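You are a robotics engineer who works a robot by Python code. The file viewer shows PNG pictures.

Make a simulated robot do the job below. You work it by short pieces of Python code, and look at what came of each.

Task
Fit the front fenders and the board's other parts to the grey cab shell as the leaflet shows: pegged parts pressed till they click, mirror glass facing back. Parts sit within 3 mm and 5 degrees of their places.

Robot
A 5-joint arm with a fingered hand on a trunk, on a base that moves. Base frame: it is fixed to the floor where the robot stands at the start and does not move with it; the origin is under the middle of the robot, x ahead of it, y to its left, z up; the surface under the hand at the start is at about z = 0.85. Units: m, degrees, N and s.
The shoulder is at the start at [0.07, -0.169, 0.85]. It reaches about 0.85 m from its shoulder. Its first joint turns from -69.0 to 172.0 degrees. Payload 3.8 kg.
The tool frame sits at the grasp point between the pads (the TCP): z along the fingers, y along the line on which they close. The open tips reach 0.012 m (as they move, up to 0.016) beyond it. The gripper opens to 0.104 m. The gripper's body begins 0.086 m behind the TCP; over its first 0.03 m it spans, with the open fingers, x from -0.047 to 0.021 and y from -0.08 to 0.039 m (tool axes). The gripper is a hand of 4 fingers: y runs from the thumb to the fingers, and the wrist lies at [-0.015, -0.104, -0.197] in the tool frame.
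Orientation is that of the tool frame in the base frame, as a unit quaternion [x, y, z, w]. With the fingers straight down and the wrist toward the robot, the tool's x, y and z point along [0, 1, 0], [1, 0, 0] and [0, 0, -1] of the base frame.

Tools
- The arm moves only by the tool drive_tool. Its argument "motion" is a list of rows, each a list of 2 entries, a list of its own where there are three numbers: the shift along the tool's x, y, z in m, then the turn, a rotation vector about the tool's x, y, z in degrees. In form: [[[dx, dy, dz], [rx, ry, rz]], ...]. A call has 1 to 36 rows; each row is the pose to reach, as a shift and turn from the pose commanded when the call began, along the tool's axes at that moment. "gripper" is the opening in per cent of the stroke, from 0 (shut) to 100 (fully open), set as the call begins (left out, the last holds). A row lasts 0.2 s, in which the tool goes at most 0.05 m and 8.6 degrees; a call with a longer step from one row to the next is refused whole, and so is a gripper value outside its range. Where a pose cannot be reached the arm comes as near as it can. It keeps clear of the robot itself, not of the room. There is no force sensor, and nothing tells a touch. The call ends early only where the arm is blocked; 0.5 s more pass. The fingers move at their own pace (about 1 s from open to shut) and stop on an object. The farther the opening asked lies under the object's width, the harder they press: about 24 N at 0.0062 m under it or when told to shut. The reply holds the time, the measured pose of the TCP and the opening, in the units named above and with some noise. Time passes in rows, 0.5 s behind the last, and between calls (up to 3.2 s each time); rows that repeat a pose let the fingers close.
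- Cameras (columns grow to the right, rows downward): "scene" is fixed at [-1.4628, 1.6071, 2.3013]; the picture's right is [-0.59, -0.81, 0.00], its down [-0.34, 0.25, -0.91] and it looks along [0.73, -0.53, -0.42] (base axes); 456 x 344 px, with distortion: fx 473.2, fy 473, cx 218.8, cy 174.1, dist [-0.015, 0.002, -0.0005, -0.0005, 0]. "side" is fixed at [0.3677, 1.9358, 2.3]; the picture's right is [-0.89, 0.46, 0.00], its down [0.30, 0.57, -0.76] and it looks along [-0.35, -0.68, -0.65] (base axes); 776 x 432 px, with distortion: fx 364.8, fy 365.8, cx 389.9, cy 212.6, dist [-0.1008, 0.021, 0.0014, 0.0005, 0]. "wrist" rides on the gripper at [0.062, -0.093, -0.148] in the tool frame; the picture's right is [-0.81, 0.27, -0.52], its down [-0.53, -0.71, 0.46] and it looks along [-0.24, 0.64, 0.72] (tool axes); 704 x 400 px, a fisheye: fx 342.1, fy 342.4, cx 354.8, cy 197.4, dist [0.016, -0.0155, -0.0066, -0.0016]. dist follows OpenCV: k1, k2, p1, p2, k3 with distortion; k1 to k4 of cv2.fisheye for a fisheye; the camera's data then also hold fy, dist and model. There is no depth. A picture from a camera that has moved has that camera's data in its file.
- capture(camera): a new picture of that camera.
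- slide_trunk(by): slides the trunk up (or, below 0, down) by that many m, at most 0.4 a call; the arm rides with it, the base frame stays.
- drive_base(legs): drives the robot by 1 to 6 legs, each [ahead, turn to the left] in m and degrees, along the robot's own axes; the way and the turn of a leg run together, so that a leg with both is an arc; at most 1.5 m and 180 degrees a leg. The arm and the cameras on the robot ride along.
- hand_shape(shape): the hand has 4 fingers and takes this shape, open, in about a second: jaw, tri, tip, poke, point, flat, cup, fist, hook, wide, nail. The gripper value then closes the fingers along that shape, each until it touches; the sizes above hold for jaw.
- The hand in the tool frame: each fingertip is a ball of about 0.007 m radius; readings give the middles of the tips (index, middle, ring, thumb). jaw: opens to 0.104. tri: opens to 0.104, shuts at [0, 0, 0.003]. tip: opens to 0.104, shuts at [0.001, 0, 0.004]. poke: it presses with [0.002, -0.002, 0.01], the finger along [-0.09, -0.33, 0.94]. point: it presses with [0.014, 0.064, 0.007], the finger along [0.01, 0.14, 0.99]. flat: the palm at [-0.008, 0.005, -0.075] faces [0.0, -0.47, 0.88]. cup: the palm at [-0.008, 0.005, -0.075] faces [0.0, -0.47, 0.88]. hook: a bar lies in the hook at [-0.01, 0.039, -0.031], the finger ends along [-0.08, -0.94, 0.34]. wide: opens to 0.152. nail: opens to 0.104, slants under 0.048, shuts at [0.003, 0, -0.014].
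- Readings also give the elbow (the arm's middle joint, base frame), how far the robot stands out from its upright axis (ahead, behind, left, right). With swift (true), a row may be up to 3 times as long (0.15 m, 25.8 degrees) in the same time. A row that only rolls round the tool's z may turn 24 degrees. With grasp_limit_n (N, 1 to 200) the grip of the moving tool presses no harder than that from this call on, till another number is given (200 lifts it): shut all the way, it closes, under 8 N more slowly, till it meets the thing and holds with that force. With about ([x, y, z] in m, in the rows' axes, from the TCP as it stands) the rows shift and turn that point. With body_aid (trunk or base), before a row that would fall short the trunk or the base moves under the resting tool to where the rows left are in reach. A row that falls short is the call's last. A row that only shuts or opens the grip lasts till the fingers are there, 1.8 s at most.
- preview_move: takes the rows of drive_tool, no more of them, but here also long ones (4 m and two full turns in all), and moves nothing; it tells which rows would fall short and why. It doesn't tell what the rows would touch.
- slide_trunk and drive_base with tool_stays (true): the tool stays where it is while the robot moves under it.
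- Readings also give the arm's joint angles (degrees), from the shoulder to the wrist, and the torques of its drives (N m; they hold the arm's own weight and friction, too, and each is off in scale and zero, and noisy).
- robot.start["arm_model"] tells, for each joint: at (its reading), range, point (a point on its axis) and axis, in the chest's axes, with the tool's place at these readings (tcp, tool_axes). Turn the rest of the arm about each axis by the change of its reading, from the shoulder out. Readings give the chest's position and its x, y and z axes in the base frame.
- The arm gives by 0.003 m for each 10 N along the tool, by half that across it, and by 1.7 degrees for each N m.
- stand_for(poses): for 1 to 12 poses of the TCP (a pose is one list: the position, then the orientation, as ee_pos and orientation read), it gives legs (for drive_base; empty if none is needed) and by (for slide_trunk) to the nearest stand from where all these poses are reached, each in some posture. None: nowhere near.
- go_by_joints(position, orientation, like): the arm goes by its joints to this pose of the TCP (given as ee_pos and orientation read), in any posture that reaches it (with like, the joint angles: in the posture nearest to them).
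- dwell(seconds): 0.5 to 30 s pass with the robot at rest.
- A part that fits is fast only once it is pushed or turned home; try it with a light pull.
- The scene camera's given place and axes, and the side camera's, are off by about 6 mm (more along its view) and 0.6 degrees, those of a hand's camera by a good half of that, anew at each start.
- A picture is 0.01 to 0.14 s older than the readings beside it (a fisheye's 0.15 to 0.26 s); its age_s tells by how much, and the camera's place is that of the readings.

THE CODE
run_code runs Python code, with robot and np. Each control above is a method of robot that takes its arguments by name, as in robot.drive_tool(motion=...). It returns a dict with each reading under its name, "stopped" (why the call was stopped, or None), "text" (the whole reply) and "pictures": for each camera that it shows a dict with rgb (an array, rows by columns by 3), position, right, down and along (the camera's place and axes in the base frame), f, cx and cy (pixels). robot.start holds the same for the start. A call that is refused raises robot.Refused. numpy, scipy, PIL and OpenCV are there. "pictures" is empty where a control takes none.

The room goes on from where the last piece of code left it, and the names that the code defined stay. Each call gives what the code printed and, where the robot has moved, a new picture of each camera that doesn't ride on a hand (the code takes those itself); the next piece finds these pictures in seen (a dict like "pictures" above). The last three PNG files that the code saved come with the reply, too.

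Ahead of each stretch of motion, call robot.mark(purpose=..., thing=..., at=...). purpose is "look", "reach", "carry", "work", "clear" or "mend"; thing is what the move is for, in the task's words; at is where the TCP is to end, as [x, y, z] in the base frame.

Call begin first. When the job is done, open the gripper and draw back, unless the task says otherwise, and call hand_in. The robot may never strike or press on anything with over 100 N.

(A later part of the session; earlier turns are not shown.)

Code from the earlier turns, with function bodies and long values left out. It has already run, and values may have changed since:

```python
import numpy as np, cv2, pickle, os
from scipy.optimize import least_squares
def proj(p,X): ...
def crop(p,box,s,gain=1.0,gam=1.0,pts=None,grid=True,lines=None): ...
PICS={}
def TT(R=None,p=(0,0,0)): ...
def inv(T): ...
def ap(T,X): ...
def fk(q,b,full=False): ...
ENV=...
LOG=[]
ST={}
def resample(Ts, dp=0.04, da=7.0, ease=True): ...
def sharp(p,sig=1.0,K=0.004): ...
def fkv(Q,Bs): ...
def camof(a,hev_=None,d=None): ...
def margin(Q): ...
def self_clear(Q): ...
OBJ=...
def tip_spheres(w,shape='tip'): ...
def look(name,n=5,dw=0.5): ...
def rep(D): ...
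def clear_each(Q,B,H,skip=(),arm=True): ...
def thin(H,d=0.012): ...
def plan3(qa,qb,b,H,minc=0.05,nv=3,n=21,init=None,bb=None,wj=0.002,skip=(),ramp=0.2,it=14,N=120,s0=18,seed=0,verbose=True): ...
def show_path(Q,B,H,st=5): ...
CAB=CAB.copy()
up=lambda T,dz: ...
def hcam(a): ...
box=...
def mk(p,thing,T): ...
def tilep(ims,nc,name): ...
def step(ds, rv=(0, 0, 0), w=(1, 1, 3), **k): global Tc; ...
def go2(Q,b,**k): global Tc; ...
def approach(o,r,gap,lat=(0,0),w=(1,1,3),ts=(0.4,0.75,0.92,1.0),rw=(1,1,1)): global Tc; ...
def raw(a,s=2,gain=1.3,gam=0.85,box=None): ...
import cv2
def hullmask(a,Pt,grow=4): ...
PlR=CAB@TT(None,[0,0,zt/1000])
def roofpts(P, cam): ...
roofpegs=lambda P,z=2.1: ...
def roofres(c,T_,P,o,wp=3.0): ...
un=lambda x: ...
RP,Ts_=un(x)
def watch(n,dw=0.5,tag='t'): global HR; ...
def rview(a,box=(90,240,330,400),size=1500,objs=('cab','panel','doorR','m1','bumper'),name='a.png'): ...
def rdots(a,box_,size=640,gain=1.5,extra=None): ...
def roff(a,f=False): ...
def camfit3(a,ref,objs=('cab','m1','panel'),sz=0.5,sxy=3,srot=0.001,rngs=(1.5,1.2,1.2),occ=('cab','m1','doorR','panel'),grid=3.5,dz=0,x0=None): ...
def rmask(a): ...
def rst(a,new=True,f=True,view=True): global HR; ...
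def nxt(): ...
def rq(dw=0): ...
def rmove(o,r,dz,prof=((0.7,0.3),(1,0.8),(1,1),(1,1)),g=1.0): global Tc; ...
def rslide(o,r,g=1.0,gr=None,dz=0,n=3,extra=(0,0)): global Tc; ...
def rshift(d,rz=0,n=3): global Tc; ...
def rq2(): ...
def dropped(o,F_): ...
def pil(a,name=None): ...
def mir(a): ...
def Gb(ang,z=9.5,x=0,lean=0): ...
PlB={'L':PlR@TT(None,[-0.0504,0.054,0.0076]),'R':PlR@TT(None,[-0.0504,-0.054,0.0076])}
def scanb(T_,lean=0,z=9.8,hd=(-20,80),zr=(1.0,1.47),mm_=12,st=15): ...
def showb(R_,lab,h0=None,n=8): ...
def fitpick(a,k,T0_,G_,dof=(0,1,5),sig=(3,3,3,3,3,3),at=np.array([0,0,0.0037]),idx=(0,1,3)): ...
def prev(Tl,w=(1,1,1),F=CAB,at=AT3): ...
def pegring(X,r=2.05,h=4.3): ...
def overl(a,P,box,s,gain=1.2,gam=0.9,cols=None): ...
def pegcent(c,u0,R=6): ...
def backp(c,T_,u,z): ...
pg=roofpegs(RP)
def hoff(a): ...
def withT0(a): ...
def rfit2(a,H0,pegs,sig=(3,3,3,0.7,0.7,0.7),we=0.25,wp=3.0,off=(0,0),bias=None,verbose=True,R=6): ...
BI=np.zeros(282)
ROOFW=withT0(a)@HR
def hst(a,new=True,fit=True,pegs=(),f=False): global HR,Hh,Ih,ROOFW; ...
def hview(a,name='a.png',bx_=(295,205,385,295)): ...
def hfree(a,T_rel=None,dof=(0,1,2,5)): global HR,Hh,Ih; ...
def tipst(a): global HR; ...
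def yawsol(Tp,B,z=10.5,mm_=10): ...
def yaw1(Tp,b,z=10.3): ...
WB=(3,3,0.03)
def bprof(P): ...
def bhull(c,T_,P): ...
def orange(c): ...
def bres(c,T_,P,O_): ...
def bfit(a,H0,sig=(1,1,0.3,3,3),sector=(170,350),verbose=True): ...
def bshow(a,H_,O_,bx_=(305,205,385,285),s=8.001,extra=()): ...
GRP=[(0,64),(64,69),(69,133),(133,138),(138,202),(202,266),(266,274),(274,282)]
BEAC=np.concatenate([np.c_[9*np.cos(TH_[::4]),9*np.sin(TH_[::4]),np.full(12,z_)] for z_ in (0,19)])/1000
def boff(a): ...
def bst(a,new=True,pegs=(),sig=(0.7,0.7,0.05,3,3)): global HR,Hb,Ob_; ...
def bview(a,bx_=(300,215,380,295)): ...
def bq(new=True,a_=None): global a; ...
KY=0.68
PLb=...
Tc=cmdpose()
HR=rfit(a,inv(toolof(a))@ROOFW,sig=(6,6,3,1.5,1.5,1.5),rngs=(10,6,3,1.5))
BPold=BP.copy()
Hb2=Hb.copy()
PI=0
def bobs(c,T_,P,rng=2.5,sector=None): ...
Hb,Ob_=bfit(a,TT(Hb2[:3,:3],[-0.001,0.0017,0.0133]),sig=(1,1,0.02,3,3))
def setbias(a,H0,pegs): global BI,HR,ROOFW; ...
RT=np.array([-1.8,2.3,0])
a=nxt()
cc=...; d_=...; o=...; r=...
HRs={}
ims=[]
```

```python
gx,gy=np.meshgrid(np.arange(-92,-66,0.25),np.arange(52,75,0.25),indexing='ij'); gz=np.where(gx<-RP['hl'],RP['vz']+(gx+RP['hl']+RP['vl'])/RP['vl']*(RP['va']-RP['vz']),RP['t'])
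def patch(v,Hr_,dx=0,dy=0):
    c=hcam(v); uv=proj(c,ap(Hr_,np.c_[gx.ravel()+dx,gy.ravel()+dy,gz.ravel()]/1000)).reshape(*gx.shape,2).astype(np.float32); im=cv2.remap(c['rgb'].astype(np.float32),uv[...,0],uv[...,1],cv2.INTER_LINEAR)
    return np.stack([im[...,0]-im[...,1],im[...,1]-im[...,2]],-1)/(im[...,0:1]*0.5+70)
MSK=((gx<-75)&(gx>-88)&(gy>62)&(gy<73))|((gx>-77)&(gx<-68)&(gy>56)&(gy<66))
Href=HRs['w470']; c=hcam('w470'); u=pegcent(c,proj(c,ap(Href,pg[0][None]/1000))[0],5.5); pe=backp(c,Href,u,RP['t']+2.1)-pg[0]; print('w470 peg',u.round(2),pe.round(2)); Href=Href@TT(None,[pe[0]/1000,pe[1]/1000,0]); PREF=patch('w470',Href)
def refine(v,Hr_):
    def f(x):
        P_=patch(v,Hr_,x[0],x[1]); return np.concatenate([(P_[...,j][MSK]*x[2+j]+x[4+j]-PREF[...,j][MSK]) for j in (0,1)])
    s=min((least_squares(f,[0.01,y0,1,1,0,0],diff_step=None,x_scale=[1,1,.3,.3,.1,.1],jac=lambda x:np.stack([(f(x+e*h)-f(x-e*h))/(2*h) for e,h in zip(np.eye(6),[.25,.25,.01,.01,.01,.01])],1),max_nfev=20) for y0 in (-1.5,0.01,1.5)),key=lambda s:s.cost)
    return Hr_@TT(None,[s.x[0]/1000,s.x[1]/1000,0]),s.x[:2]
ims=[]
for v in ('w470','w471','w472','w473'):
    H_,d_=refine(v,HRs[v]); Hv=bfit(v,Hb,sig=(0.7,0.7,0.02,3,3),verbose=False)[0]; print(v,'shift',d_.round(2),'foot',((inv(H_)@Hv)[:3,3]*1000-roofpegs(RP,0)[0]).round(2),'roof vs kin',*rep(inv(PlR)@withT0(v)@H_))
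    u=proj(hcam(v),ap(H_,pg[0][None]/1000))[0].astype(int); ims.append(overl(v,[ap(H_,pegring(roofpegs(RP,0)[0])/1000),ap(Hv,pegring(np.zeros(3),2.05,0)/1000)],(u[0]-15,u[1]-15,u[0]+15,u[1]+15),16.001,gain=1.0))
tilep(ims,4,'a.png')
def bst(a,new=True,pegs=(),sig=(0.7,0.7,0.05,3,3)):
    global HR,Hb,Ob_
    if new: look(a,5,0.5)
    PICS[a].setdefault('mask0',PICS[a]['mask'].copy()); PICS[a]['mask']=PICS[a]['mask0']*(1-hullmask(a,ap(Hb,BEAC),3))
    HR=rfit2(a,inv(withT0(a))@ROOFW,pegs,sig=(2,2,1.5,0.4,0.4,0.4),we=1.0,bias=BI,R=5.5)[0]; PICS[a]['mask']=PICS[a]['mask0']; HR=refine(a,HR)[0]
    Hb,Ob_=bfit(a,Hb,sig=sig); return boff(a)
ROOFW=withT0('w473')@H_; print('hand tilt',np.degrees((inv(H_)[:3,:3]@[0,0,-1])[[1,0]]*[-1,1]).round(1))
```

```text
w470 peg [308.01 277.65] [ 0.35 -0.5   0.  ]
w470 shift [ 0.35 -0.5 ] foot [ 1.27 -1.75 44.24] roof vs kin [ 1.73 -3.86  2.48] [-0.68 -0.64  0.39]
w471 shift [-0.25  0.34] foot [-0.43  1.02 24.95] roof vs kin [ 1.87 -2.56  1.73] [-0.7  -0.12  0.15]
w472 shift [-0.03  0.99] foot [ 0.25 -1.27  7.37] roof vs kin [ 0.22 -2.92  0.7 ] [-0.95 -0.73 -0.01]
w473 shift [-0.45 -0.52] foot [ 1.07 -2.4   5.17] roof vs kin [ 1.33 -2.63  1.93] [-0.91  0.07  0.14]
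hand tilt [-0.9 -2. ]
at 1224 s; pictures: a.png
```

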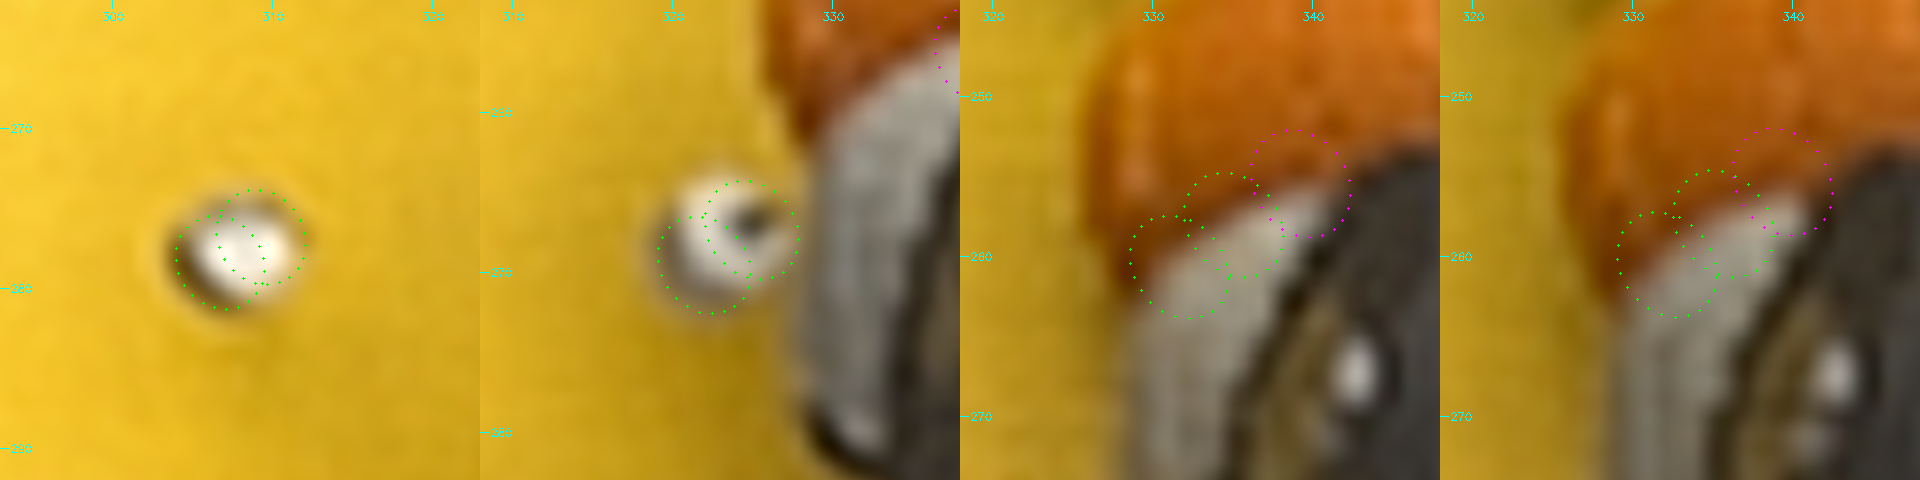

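```python
OFF=np.array([0,0.2]); o,r,cc=bq(False)
d_=np.r_[-(o[0,:2]-OFF)*0.9,0]; step([d_*0.6+[0,0,0.3],d_],w=WB); o,r,cc=bq(); cc0=cc.copy(); base_=LOG[-2:]
if np.hypot(*(o[0,:2]-OFF))<1.1:
    d_=np.r_[-(o[0,:2]-OFF)*0.7,-(o[0,2]-1.5)]; step([d_*[1,1,0.25],d_*[1,1,0.6],d_],w=WB); o,r,cc=bq()
bview(a)
```

```text
w473 foot [ 1.09 -2.46  5.07] z on axis 8.69 tilt [-1.2 -2.2] tcp [-0.81 -0.24 14.58] cmd-cam [-1.28  1.39 -3.12] F [ 0.3  1.7 -2.9] w 0.0117
end q [ 25.    9.8 104.2 -90.9  13.9] mm 0.00 deg [ 0.   -0.    0.29]
nudge t 1224.9 None w 0.0116 tq [12.46  2.69  7.09  1.03  0.04] []
w474 foot [1.01 0.15 3.07] z on axis 2.84 tilt [-2.2 -2.6] tcp [-0.83  2.37 12.59] cmd-cam [-2.24  1.17 -1.13] F [-0.   0.4 -0.2] w 0.0116
end q [ 24.7   9.8 104.2 -90.7  14. ] mm 0.00 deg [-0.    0.   -0.04]
nudge t 1226.0 None w 0.012 tq [12.25  3.24  6.98  1.02  0.04] []
w475 foot [1.04 0.87 3.76] z on axis 2.48 tilt [-1.5 -2.6] tcp [-1.55  2.99 13.27] cmd-cam [-2.22  0.58 -3.38] F [-0.  -0.5 -0.2] w 0.0121
at 1227 s; pictures: scene, side, a.png
```

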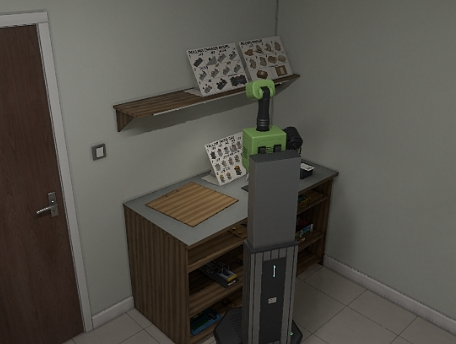

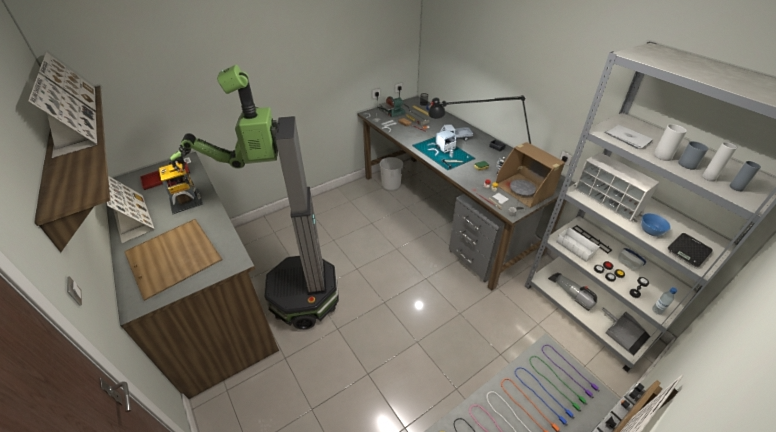

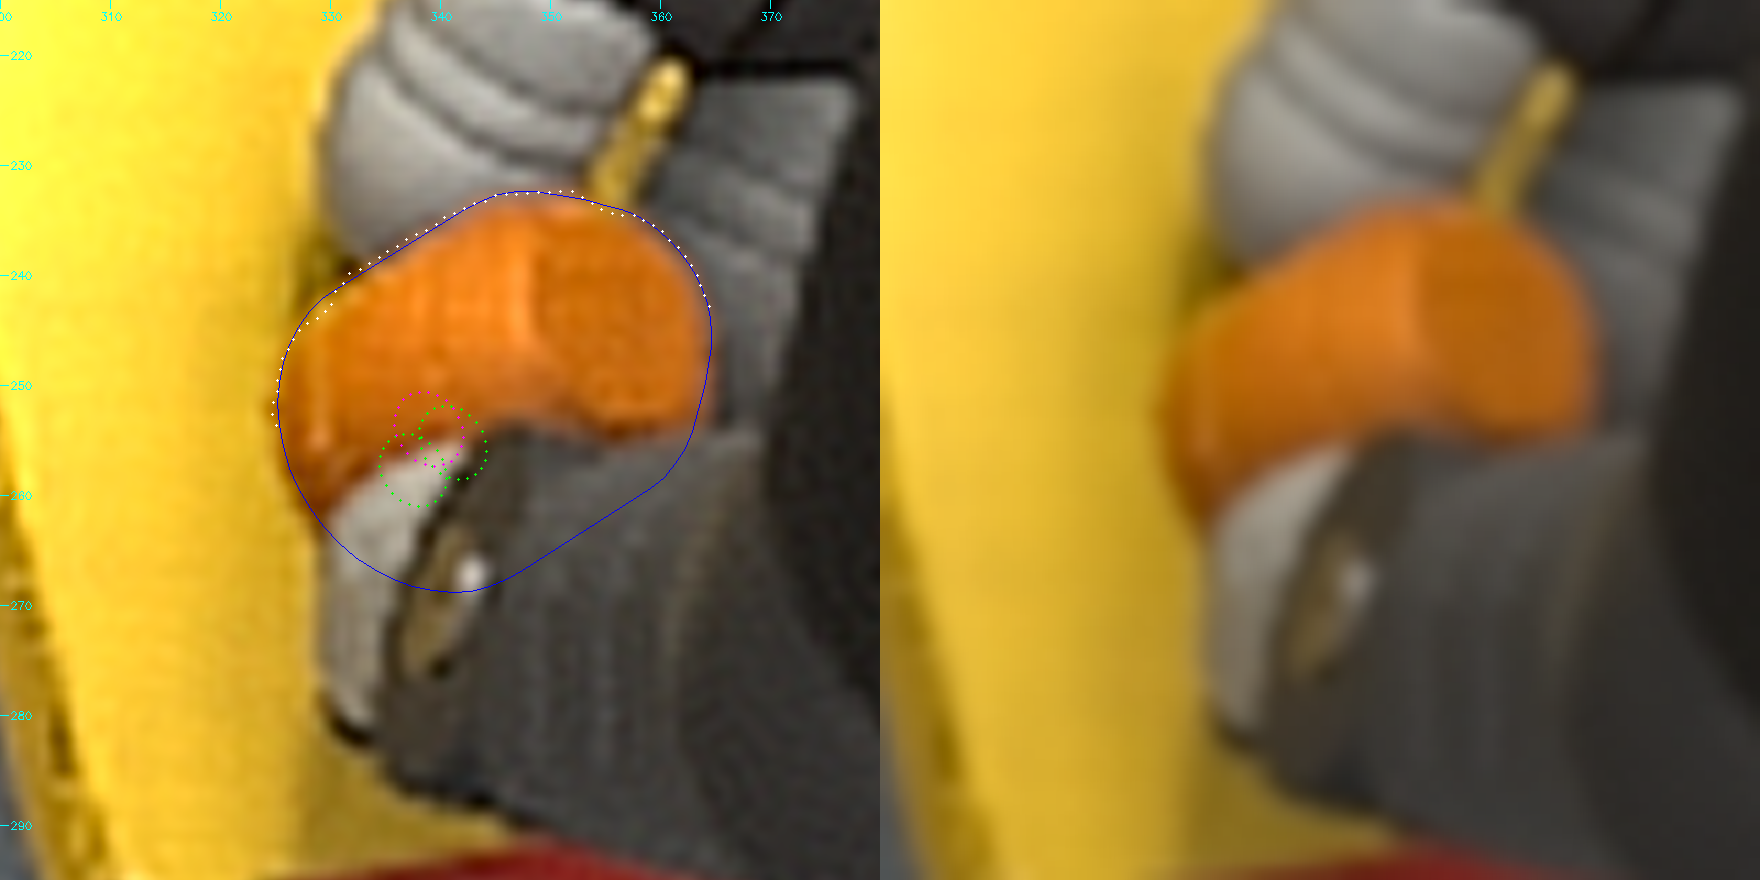

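```python
step([(0.3,0,-1),(0.4,0,-2)],w=WB,quiet=True); o,r,cc=bq(); a1=a
step([(0,0,-1.2),(0,0,-2.5)],w=WB,quiet=True); o,r,cc=bq()
bx_=(295,215,375,305); tilep([raw(v,s=8.001,gain=1.1,box=bx_) for v in ('w475',a1,a)],3,'a.png')
for v in ('w473','w474','w475',a1,a): print(v,((withT0(v)[:3,3]-PlB['L'][:3,3])@CAB[:3,:3]*1000).round(1))
```

```text
w476 foot [ 1.4  -0.54  1.09] z on axis 1.89 tilt [-3.4 -2.4] tcp [-1.1   1.59 10.57] cmd-cam [-2.24  1.98 -2.68] F [ 0.4  2.3 -1.1] w 0.0112
w477 foot [ 1.9  -1.73 -0.41] z on axis 2.14 tilt [-2.9 -3.6] tcp [-0.87  0.62  9.01] cmd-cam [-2.47  2.95 -3.62] F [ 0.8  2.2 -5.6] w 0.0111
w473 [ 0.3 -2.1 19.7]
w474 [-0.5  1.3 16.7]
w475 [-1.5  2.1 16.2]
w476 [ 0.  -0.8 16.2]
w477 [-0.2  1.4 15.9]
at 1229 s; pictures: scene, side, a.png
```

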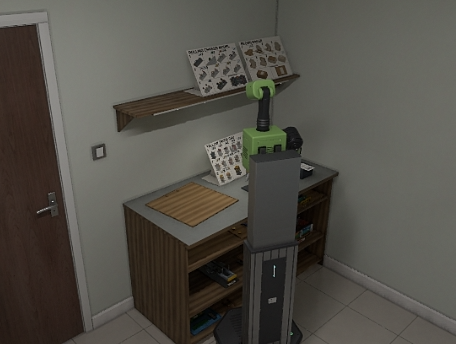

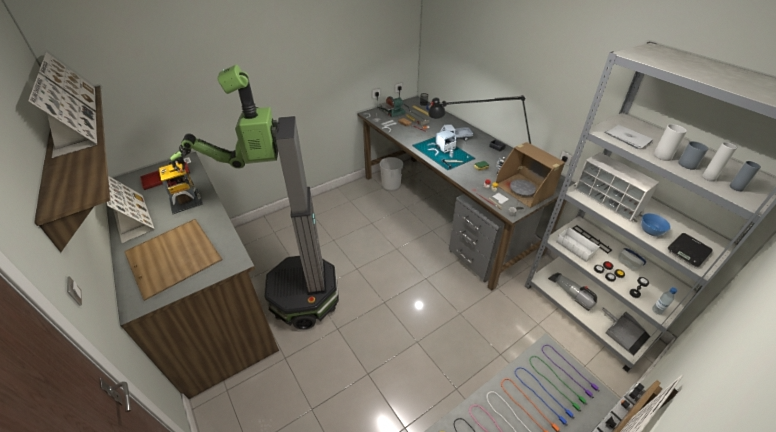

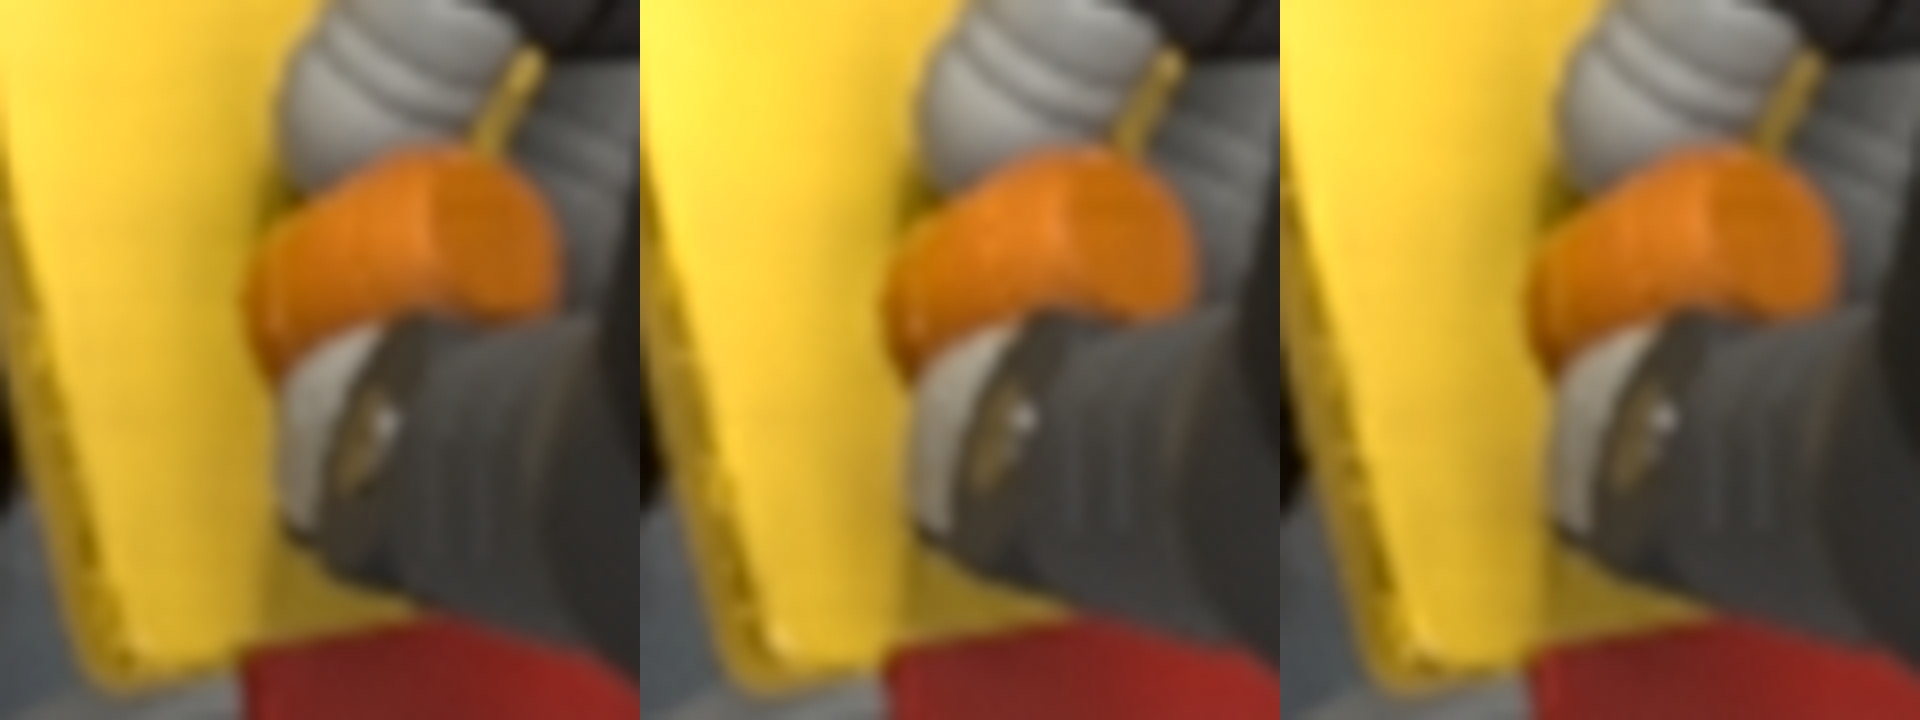

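```python
def kz(): print('    cmd',((Tc[:3,3]-PlB['L'][:3,3])@CAB[:3,:3]*1000).round(1),'meas',((ST['T'][:3,3]-PlB['L'][:3,3])@CAB[:3,:3]*1000).round(1),'corner px',proj(hcam(a),ap(HR,np.array([[-0.0727,0.0686,0.007]])))[0].round(2))
kz(); step([(0,-0.3,-3),(0,-0.5,-6),(0,-0.6,-9)],w=WB,quiet=True); o,r,cc=bq(); kz(); a2=a
step([(0,0,5),(0,0,10),(0,0,12.3)],w=WB,quiet=True); o,r,cc=bq(); kz(); a3=a; z0_=o[0,2]-o[0,1]/KY
step([(0,0,1.0)],w=WB,quiet=True); o,r,cc=bq(); kz()
tilep([raw(v,s=8.001,gain=1.1,box=bx_) for v in (a2,a3,a)],3,'a.png')
```

```text
cmd [-2.3  1.4 10.4] meas [-1.5  0.6 14.6] corner px [326.5  298.33]
w478 foot [ 2.27 -1.41 -0.1 ] z on axis 1.98 tilt [-2.5 -3.4] tcp [-1.02  1.8   9.23] cmd-cam [ -2.39   1.19 -12.84] F [  1.    2.3 -16.6] w 0.0132
    cmd [-2.4  0.7  1.4] meas [-2.5  2.4 13.5] corner px [327.91 297.76]
w479 foot [ 1.85 -1.    0.49] z on axis 1.97 tilt [-1.8 -3.2] tcp [-1.31  1.54  9.91] cmd-cam [-2.1   1.47 -1.21] F [-1.4  0.8 -0.6] w 0.0125
    cmd [-2.3  0.9 13.7] meas [-3.   2.2 13.7] corner px [326.67 297.62]
w480 foot [ 1.92 -1.03  0.57] z on axis 2.08 tilt [-1.7 -3.5] tcp [-1.36  1.42  9.97] cmd-cam [-2.05  1.59 -0.28] F [-1.3  0.2  0.3] w 0.0125
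    cmd [-2.3  0.9 14.7] meas [-3.   2.1 13.8] corner px [326.36 297.57]
at 1232 s; pictures: scene, side, a.png
```

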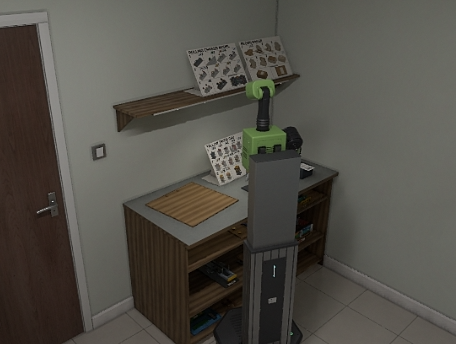

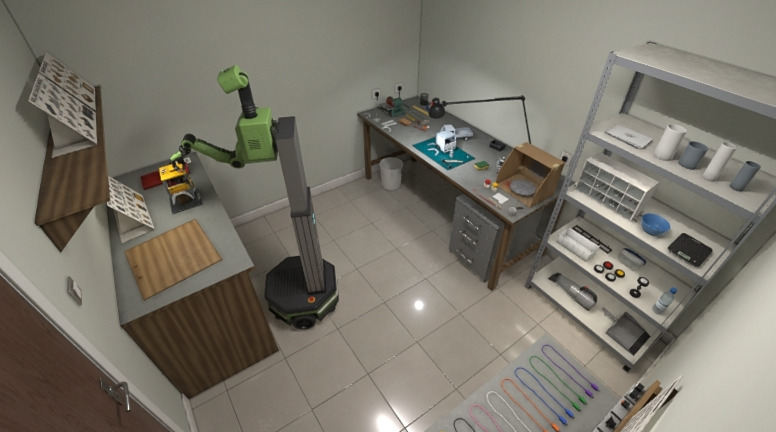

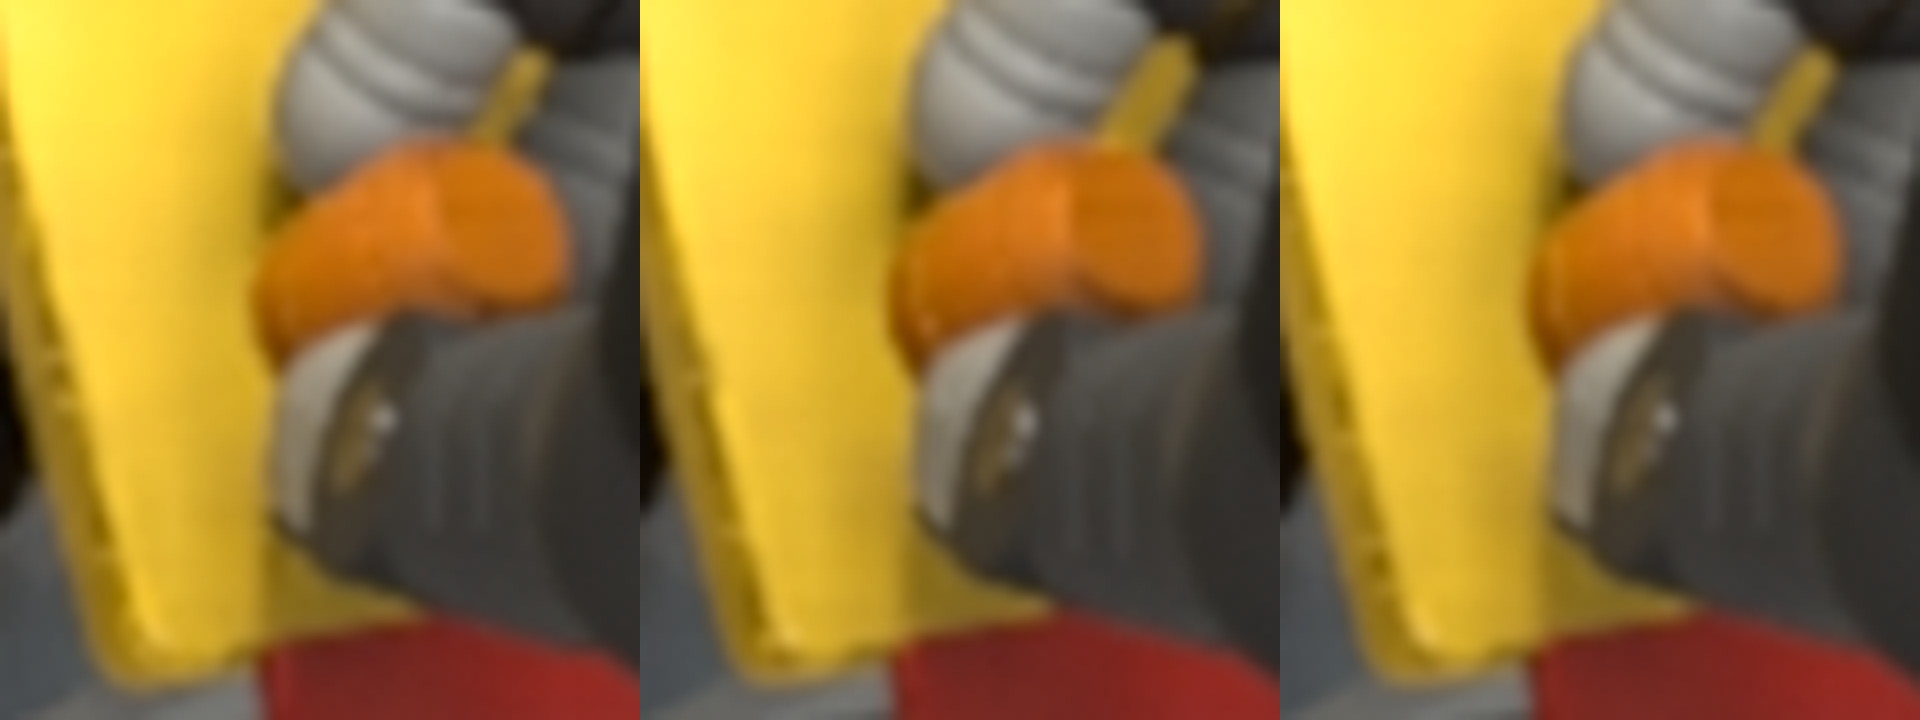

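```python
step([(0,0,0.85)],w=WB,quiet=True); o,r,cc=bq(); kz(); a4=a
if o[0,2]-o[0,1]/KY<2.6:
    mk('clear','beacon',up(Tc,42))
    step([(0,0,-1.2),(0,0,-2.1)],w=WB,quiet=True)
    step([(0,0,0),(0,0,0.3),(0,0,2),(0,0,10),(0,0,25),(0,0,42)],w=WB,gripper=32)
    a=nxt(); look(a,5,0.5)
    H0=inv(withT0(a))@ROOFW; PICS[a]['mask0']=PICS[a]['mask'].copy(); PICS[a]['mask']=PICS[a]['mask0']*(1-hullmask(a,ap(H0@PLb(0),BEAC),3))
    HR=refine(a,rfit2(a,H0,(),sig=(2,2,1.5,0.4,0.4,0.4),we=1.0,bias=BI)[0])[0]; PICS[a]['mask']=PICS[a]['mask0']
    H_,O_=bfit(a,HR@PLb(0),sig=(0.3,0.3,2,3,3),sector=(80,350)); print('beacon vs peg',*rep(inv(HR@PLb(0))@H_))
    u=proj(hcam(a),H_[:3,3][None])[0].astype(int); bx_=(u[0]-30,u[1]-40,u[0]+40,u[1]+30)
    tilep([bshow(a,HR@PLb(0),O_,bx_,12.001,extra=[ap(HR,pegring(roofpegs(RP,0)[0],8.6,0)/1000)]),raw(a,s=12.001,gain=1.1,box=bx_)],2,'a.png')
    tilep([raw(a,s=3.501,gain=1.1,box=(150,60,560,400))],1,'b.png')
else: bview(a)
```

```text
w481 foot [ 1.81 -1.    0.79] z on axis 2.26 tilt [-2.4 -3.8] tcp [-1.31  1.43 10.21] cmd-cam [-2.1   1.58  0.33] F [-0.4  0.6  1.5] w 0.0124
    cmd [-2.3  1.  15.5] meas [-3.   2.1 14. ] corner px [326.19 297.77]
end q [ 28.9  10.  106.9 -97.6  13.7] mm 0.00 deg [-0.    0.   -0.53]
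nudge t 1236.3 None w 0.0342 tq [13.72  3.39  6.65  0.89  0.02] []
 rfit2 w482 d [ 1.06  1.32  0.74 -0.07 -0.09 -0.04] pegres [] {'left': (64, -1.45), 'fl': (5, 0.39), 'rear': (50, 0.56), 'visor': (32, 0.33), 'vl': (8, 0.61), 'vr': (2, 0.37)}
 bfit w482 69 med 0.10 d [ 0.13 -0.02  0.41 -2.64 -1.87] foot [-0.36  2.16 55.54] axis [ 1.5 -1.2] tips r [23.7 25.1 26.2] z [51.6 50.4 53.7]
beacon vs peg [ 0.49 -0.52  0.43] [-2.64 -1.87  0.  ]
at 1237 s; pictures: scene, side, a.png, b.png
```

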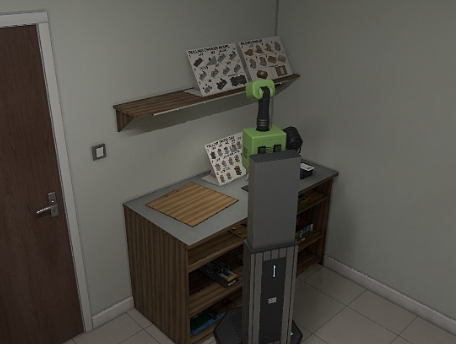

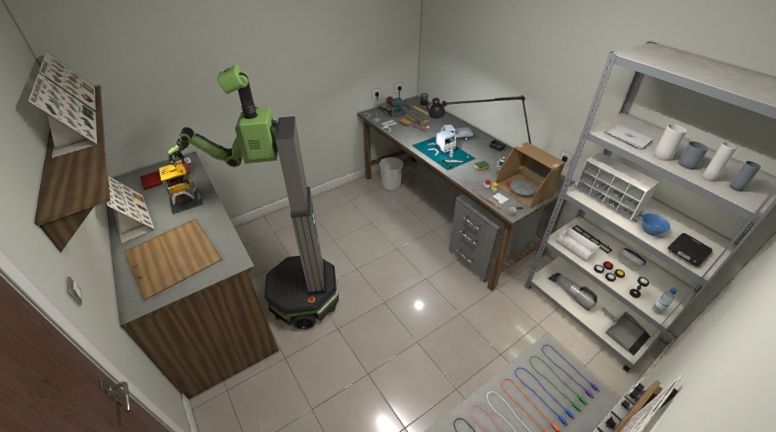

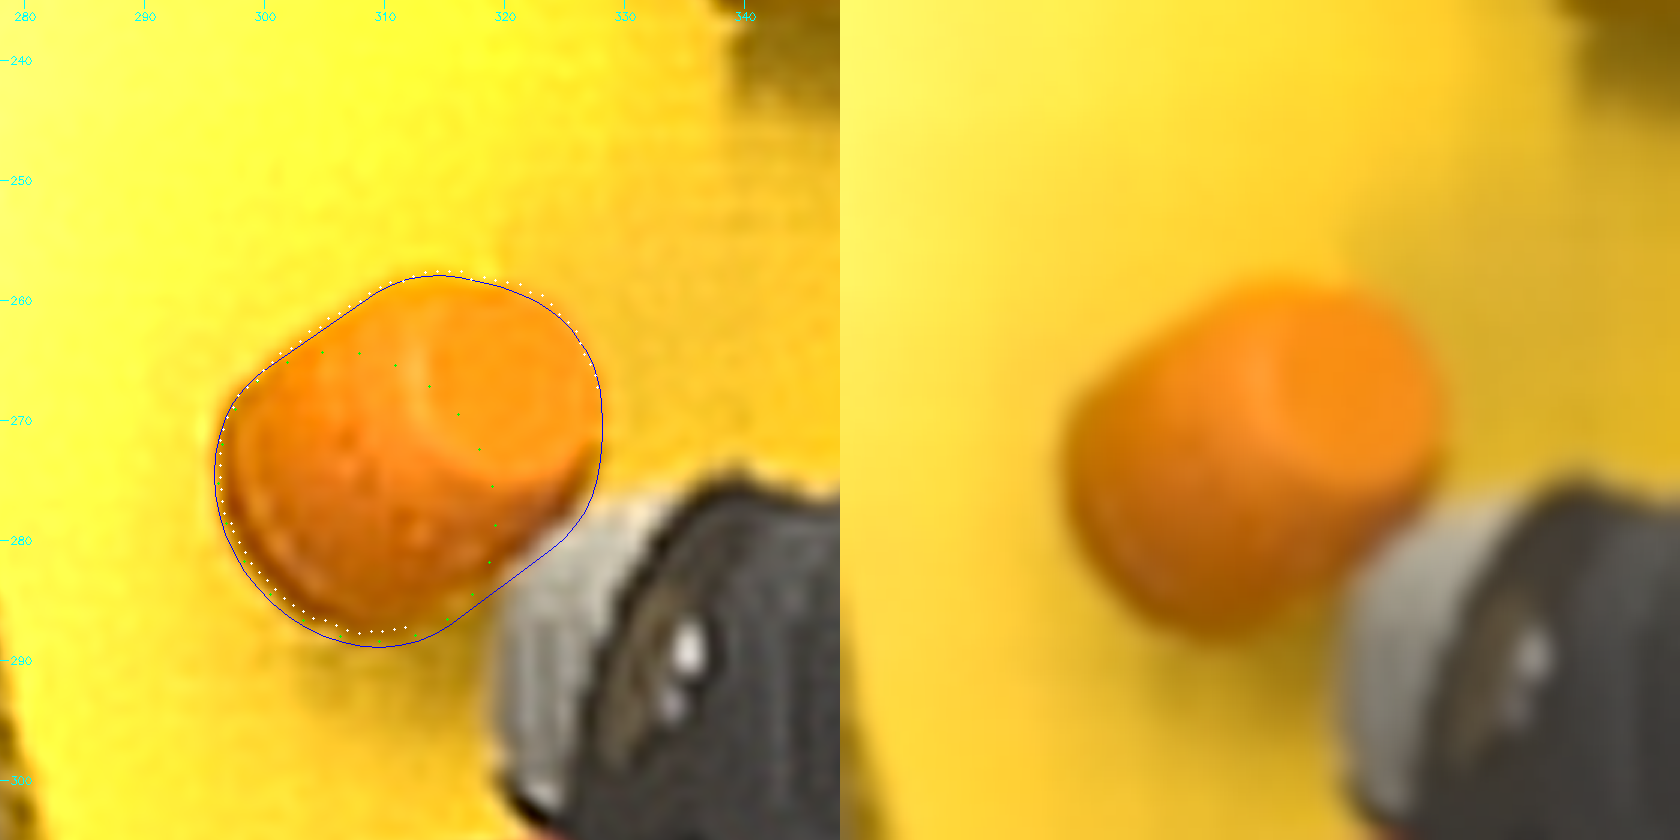

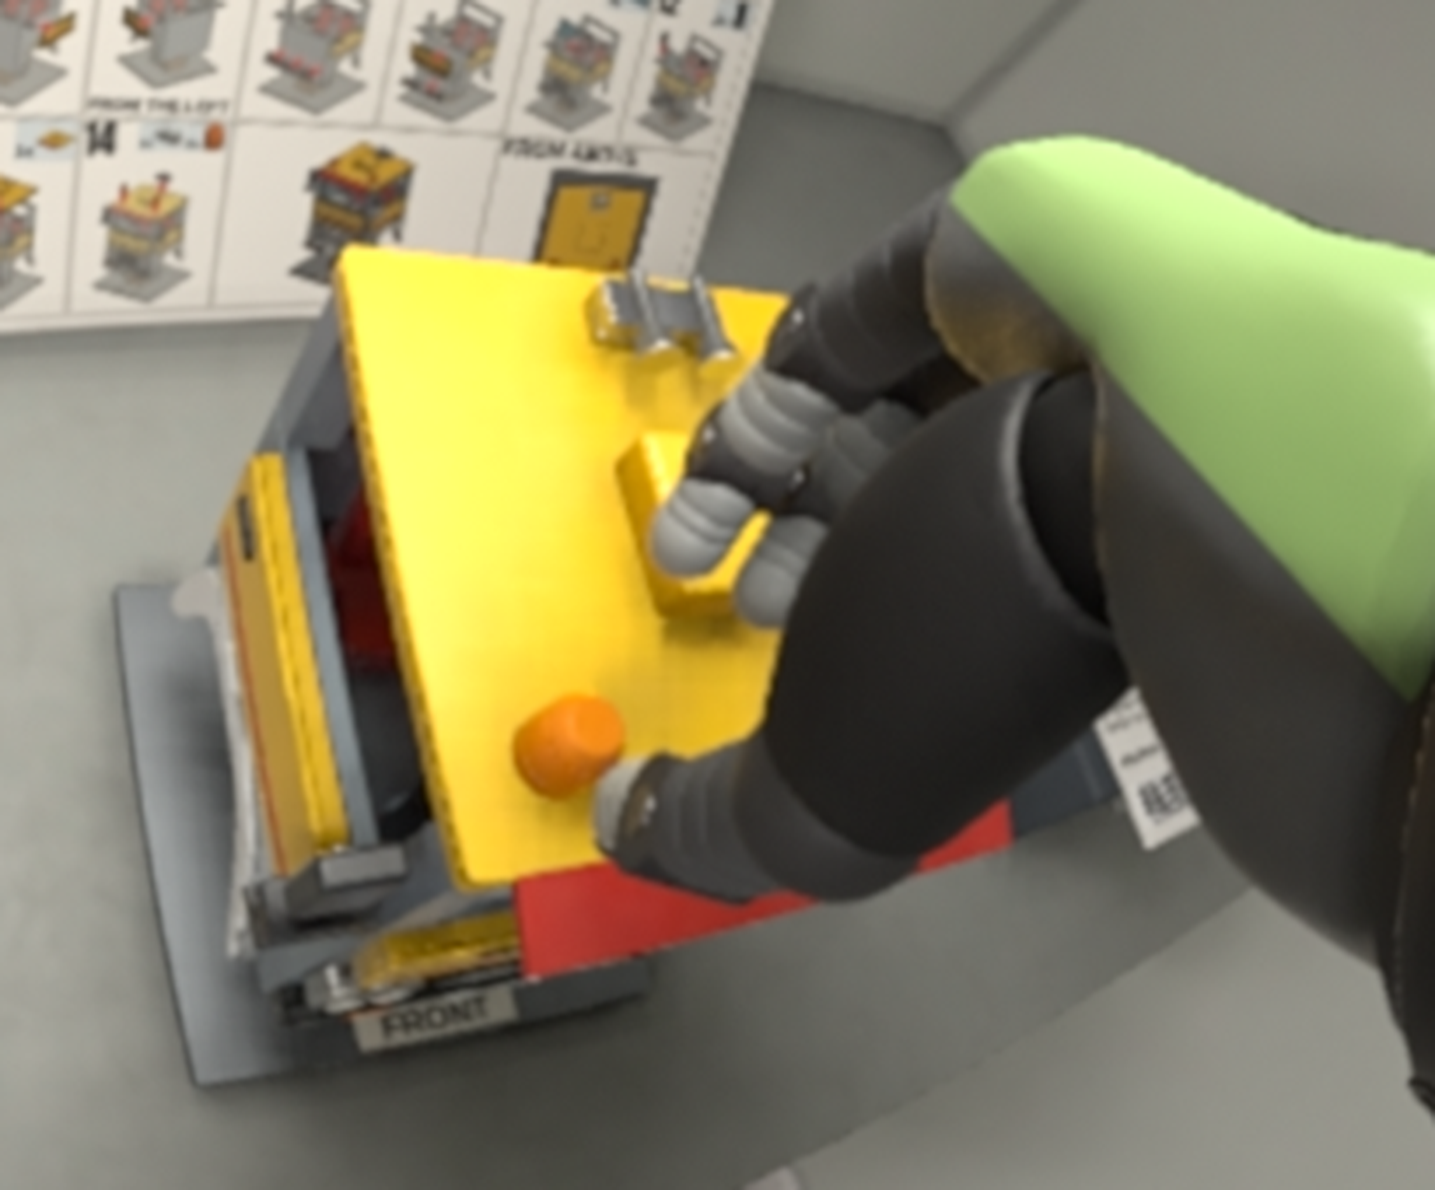

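```python
OBJ['bc2']['T']=PlB['L'].copy(); OBJ['bc2']['ver']=OBJ['bc2'].get('ver',0)+1; ENV['a_bc2']=box(np.array([0,0,0.0095]),np.array([0.009,0.009,0.0095]),F=PlB['L'])
b0=ST['bb'].copy(); q0=ST['q'].copy(); Hs=tip_spheres(0.104,'tri'); rng_=np.random.default_rng(0)
Q_=q0+rng_.normal(size=(60000,5))*[22,18,22,25,35]; Q_=Q_[margin(Q_)>8]; B_=np.tile(b0,(len(Q_),1))
R_,p_,_=fkv(Q_,B_); PC=ap(CAB,np.array([[x,y,z] for x in (-0.09,0.075) for y in (-0.1,0.1) for z in (-0.04,0.135)])); ch=hcam(a); Tw=withT0(a)
Pt=np.einsum('nji,nmj->nmi',R_,PC[None]-p_[:,None]); uv=proj(ch,Pt.reshape(-1,3)).reshape(len(Q_),8,2)
camp=(np.einsum('nij,j->ni',R_,ch['position'])+p_-CAB[:3,3])@CAB[:3,:3]; dist_=np.linalg.norm(camp-[0,0,0.05],axis=1); el=np.degrees(np.arcsin((camp[:,2]-0.05)/dist_))
ok=(uv[...,0].min(1)>15)&(uv[...,0].max(1)<345)&(uv[...,1].min(1)>8)&(uv[...,1].max(1)<392)&(camp[:,0]<-0.15)&(dist_<0.45)&(((Pt-ch['position'])@ch['along']).min(1)>0.05)
idx=np.where(ok)[0]; print(len(idx)); d_=clear_each(Q_[idx],B_[idx],thin(Hs))[0]; sc_=self_clear(Q_[idx]); idx=idx[(d_>0.09)&(sc_>0.04)]; print(len(idx))
cost=np.abs(Q_[idx]-q0).max(1)/40+np.linalg.norm(p_[idx]-ST['T'][:3,3],axis=1)*3+el[idx]/40+dist_[idx]*3
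for j in idx[np.argsort(cost)[:6]]: print(Q_[j].round(0),p_[j].round(2),'cam',camp[j].round(2),'el %.0f'%el[j],uv[j].min(0).round(),uv[j].max(0).round())
qE=Q_[idx[np.argmin(cost)]]
Qs=plan3(q0,qE,b0,Hs,minc=0.06); show_path(Qs,b0,Hs,st=4); print(len(resample([fk(q,b0) for q in Qs],dp=0.04,da=7.8)))
```

```text
156
123
[ 21.  23. 120. -89.  10.] [ 0.63 -0.3   1.2 ] cam [-0.17  0.13  0.32] el 51 [55. 73.] [322. 342.]
[ 16.  22. 127. -87.   2.] [ 0.61 -0.27  1.2 ] cam [-0.2   0.16  0.31] el 45 [60. 64.] [328. 337.]
[ 25.  19. 116. -89.  -2.] [ 0.65 -0.29  1.2 ] cam [-0.16  0.14  0.32] el 52 [48. 65.] [324. 346.]
[ 22.  25. 121. -91.   9.] [ 0.62 -0.3   1.2 ] cam [-0.17  0.13  0.32] el 51 [47. 57.] [311. 327.]
[ 17.  22. 129. -97.  -3.] [ 0.58 -0.26  1.19] cam [-0.21  0.17  0.31] el 43 [84. 23.] [343. 288.]
[  8.  31. 130. -78.  26.] [ 0.59 -0.28  1.2 ] cam [-0.22  0.15  0.3 ] el 43 [ 66. 104.] [325. 360.]
plan cost 0.18 len 0.11 (direct 0.10) minclear 0.035 mid 0.073 margin 17 self 0.050
[[ 29.     10.    107.    -98.     14.      0.671  -0.223   1.152   0.035]
 [ 28.     12.    112.    -97.     14.      0.666  -0.231   1.176   0.064]
 [ 27.     13.    115.    -96.     13.      0.661  -0.238   1.187   0.073]
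 [ 26.     14.    116.    -95.     12.      0.656  -0.245   1.19    0.077]
 [ 26.     15.    117.    -94.     11.      0.652  -0.252   1.19    0.078]
 [ 25.     17.    117.    -93.     10.      0.648  -0.26    1.19    0.079]
 [ 24.     18.    117.    -92.     10.      0.644  -0.269   1.191   0.081]
 [ 24.     19.    118.    -92.      9.      0.64   -0.277   1.194   0.085]
 [ 23.     21.    118.    -91.      9.      0.636  -0.285   1.198   0.09 ]
 [ 23.     22.    119.    -90.     10.      0.631  -0.292   1.202   0.095]
 [ 21.     23.    120.    -89.     10.      0.626  -0.298   1.202   0.095]]
len 0.11 {'c_fpL': 0.0581, 'a_roof': 0.0465, 'a_roofb': 0.0346, 'a_horn': 0.0465, 'a_bc2': 0.0502} self 0.050 margin 17
5
at 1237 s; pictures: none, as the robot has not moved
```

```python
Q_=np.array([8,22,128,-88,0.])+rng_.normal(size=(80000,5))*[18,18,12,22,30]; Q_=Q_[margin(Q_)>7]; B_=np.tile(b0,(len(Q_),1)); R_,p_,_=fkv(Q_,B_)
Pt=np.einsum('nji,nmj->nmi',R_,PC[None]-p_[:,None]); uv=proj(ch,Pt.reshape(-1,3)).reshape(len(Q_),8,2)
camp=(np.einsum('nij,j->ni',R_,ch['position'])+p_-CAB[:3,3])@CAB[:3,:3]; dist_=np.linalg.norm(camp-[0,0,0.05],axis=1); el=np.degrees(np.arcsin((camp[:,2]-0.05)/dist_))
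ok=(uv[...,0].min(1)>15)&(uv[...,0].max(1)<325)&(uv[...,1].min(1)>8)&(uv[...,1].max(1)<392)&(camp[:,0]<-0.2)&(dist_<0.5)&(((Pt-ch['position'])@ch['along']).min(1)>0.05)
idx=np.where(ok)[0]; d_=clear_each(Q_[idx],B_[idx],thin(Hs))[0]; idx=idx[(d_>0.13)&(self_clear(Q_[idx])>0.045)]; print(len(idx))
cost=np.abs(Q_[idx]-q0).max(1)/60+el[idx]/15+dist_[idx]*4; j=idx[np.argmin(cost)]; qE=Q_[j]; print(qE.round(0),p_[j].round(2),camp[j].round(2),el[j].round(0))
Qs=plan3(q0,qE,b0,Hs,minc=0.06); show_path(Qs,b0,Hs,st=5)
assert clear_each(Qs,np.tile(b0,(41,1)),Hs)[0].min()>0.03
mk('clear','beacon',fk(qE,b0)); go2(Qs,b0,gripper=100,grasp_limit_n=200)
a=nxt(); look(a,6,0.5); c=camof(a); u=proj(c,PC); b_=(max(int(u[:,0].min())-25,0),max(int(u[:,1].min())-15,0),int(u[:,0].max())+25,min(int(u[:,1].max())+45,400))
s_=min(1400/(b_[3]-b_[1]),1400/(b_[2]-b_[0])); tilep([crop(sharp(c),b_,s_,1.35,0.85)],1,'a.png'); tilep([raw(a,s=2.501,gain=1.2,box=(0,0,704,400))],1,'b.png'); print(ST['r']['gripper_width'],ST['r']['stopped'])
```

```text
179
[  1.  37. 136. -68.  14.] [ 0.58 -0.27  1.22] [-0.26  0.16  0.28] 37.0
plan cost 0.26 len 0.13 (direct 0.13) minclear 0.035 mid 0.074 margin 8 self 0.050
[[ 29.     10.    107.    -98.     14.      0.671  -0.223   1.152   0.035]
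 [ 26.     13.    116.    -96.     14.      0.658  -0.232   1.179   0.067]
 [ 22.     15.    121.    -92.     14.      0.646  -0.241   1.191   0.077]
 [ 18.     18.    124.    -87.     14.      0.635  -0.249   1.195   0.082]
 [ 15.     21.    127.    -83.     13.      0.624  -0.257   1.198   0.089]
 [ 11.     24.    129.    -79.     14.      0.612  -0.263   1.203   0.098]
 [  8.     28.    132.    -75.     14.      0.6    -0.267   1.209   0.11 ]
 [  4.     32.    135.    -72.     14.      0.588  -0.27    1.216   0.123]
 [  1.     37.    136.    -68.     14.      0.577  -0.274   1.219   0.134]]
len 0.13 {'c_fpL': 0.0581, 'a_roof': 0.0465, 'a_roofb': 0.0346, 'a_horn': 0.0465, 'a_bc2': 0.0502} self 0.050 margin 8
rows 7 t 1238.8 None q [  0.2  38.  136.7 -67.9  14.4] w 0.0983 tq [6.73 7.01 6.1  0.86 0.07] err [ 0.09 -0.24 -2.  ] []
0.0983 None
at 1239 s; pictures: scene, side, a.png, b.png
```

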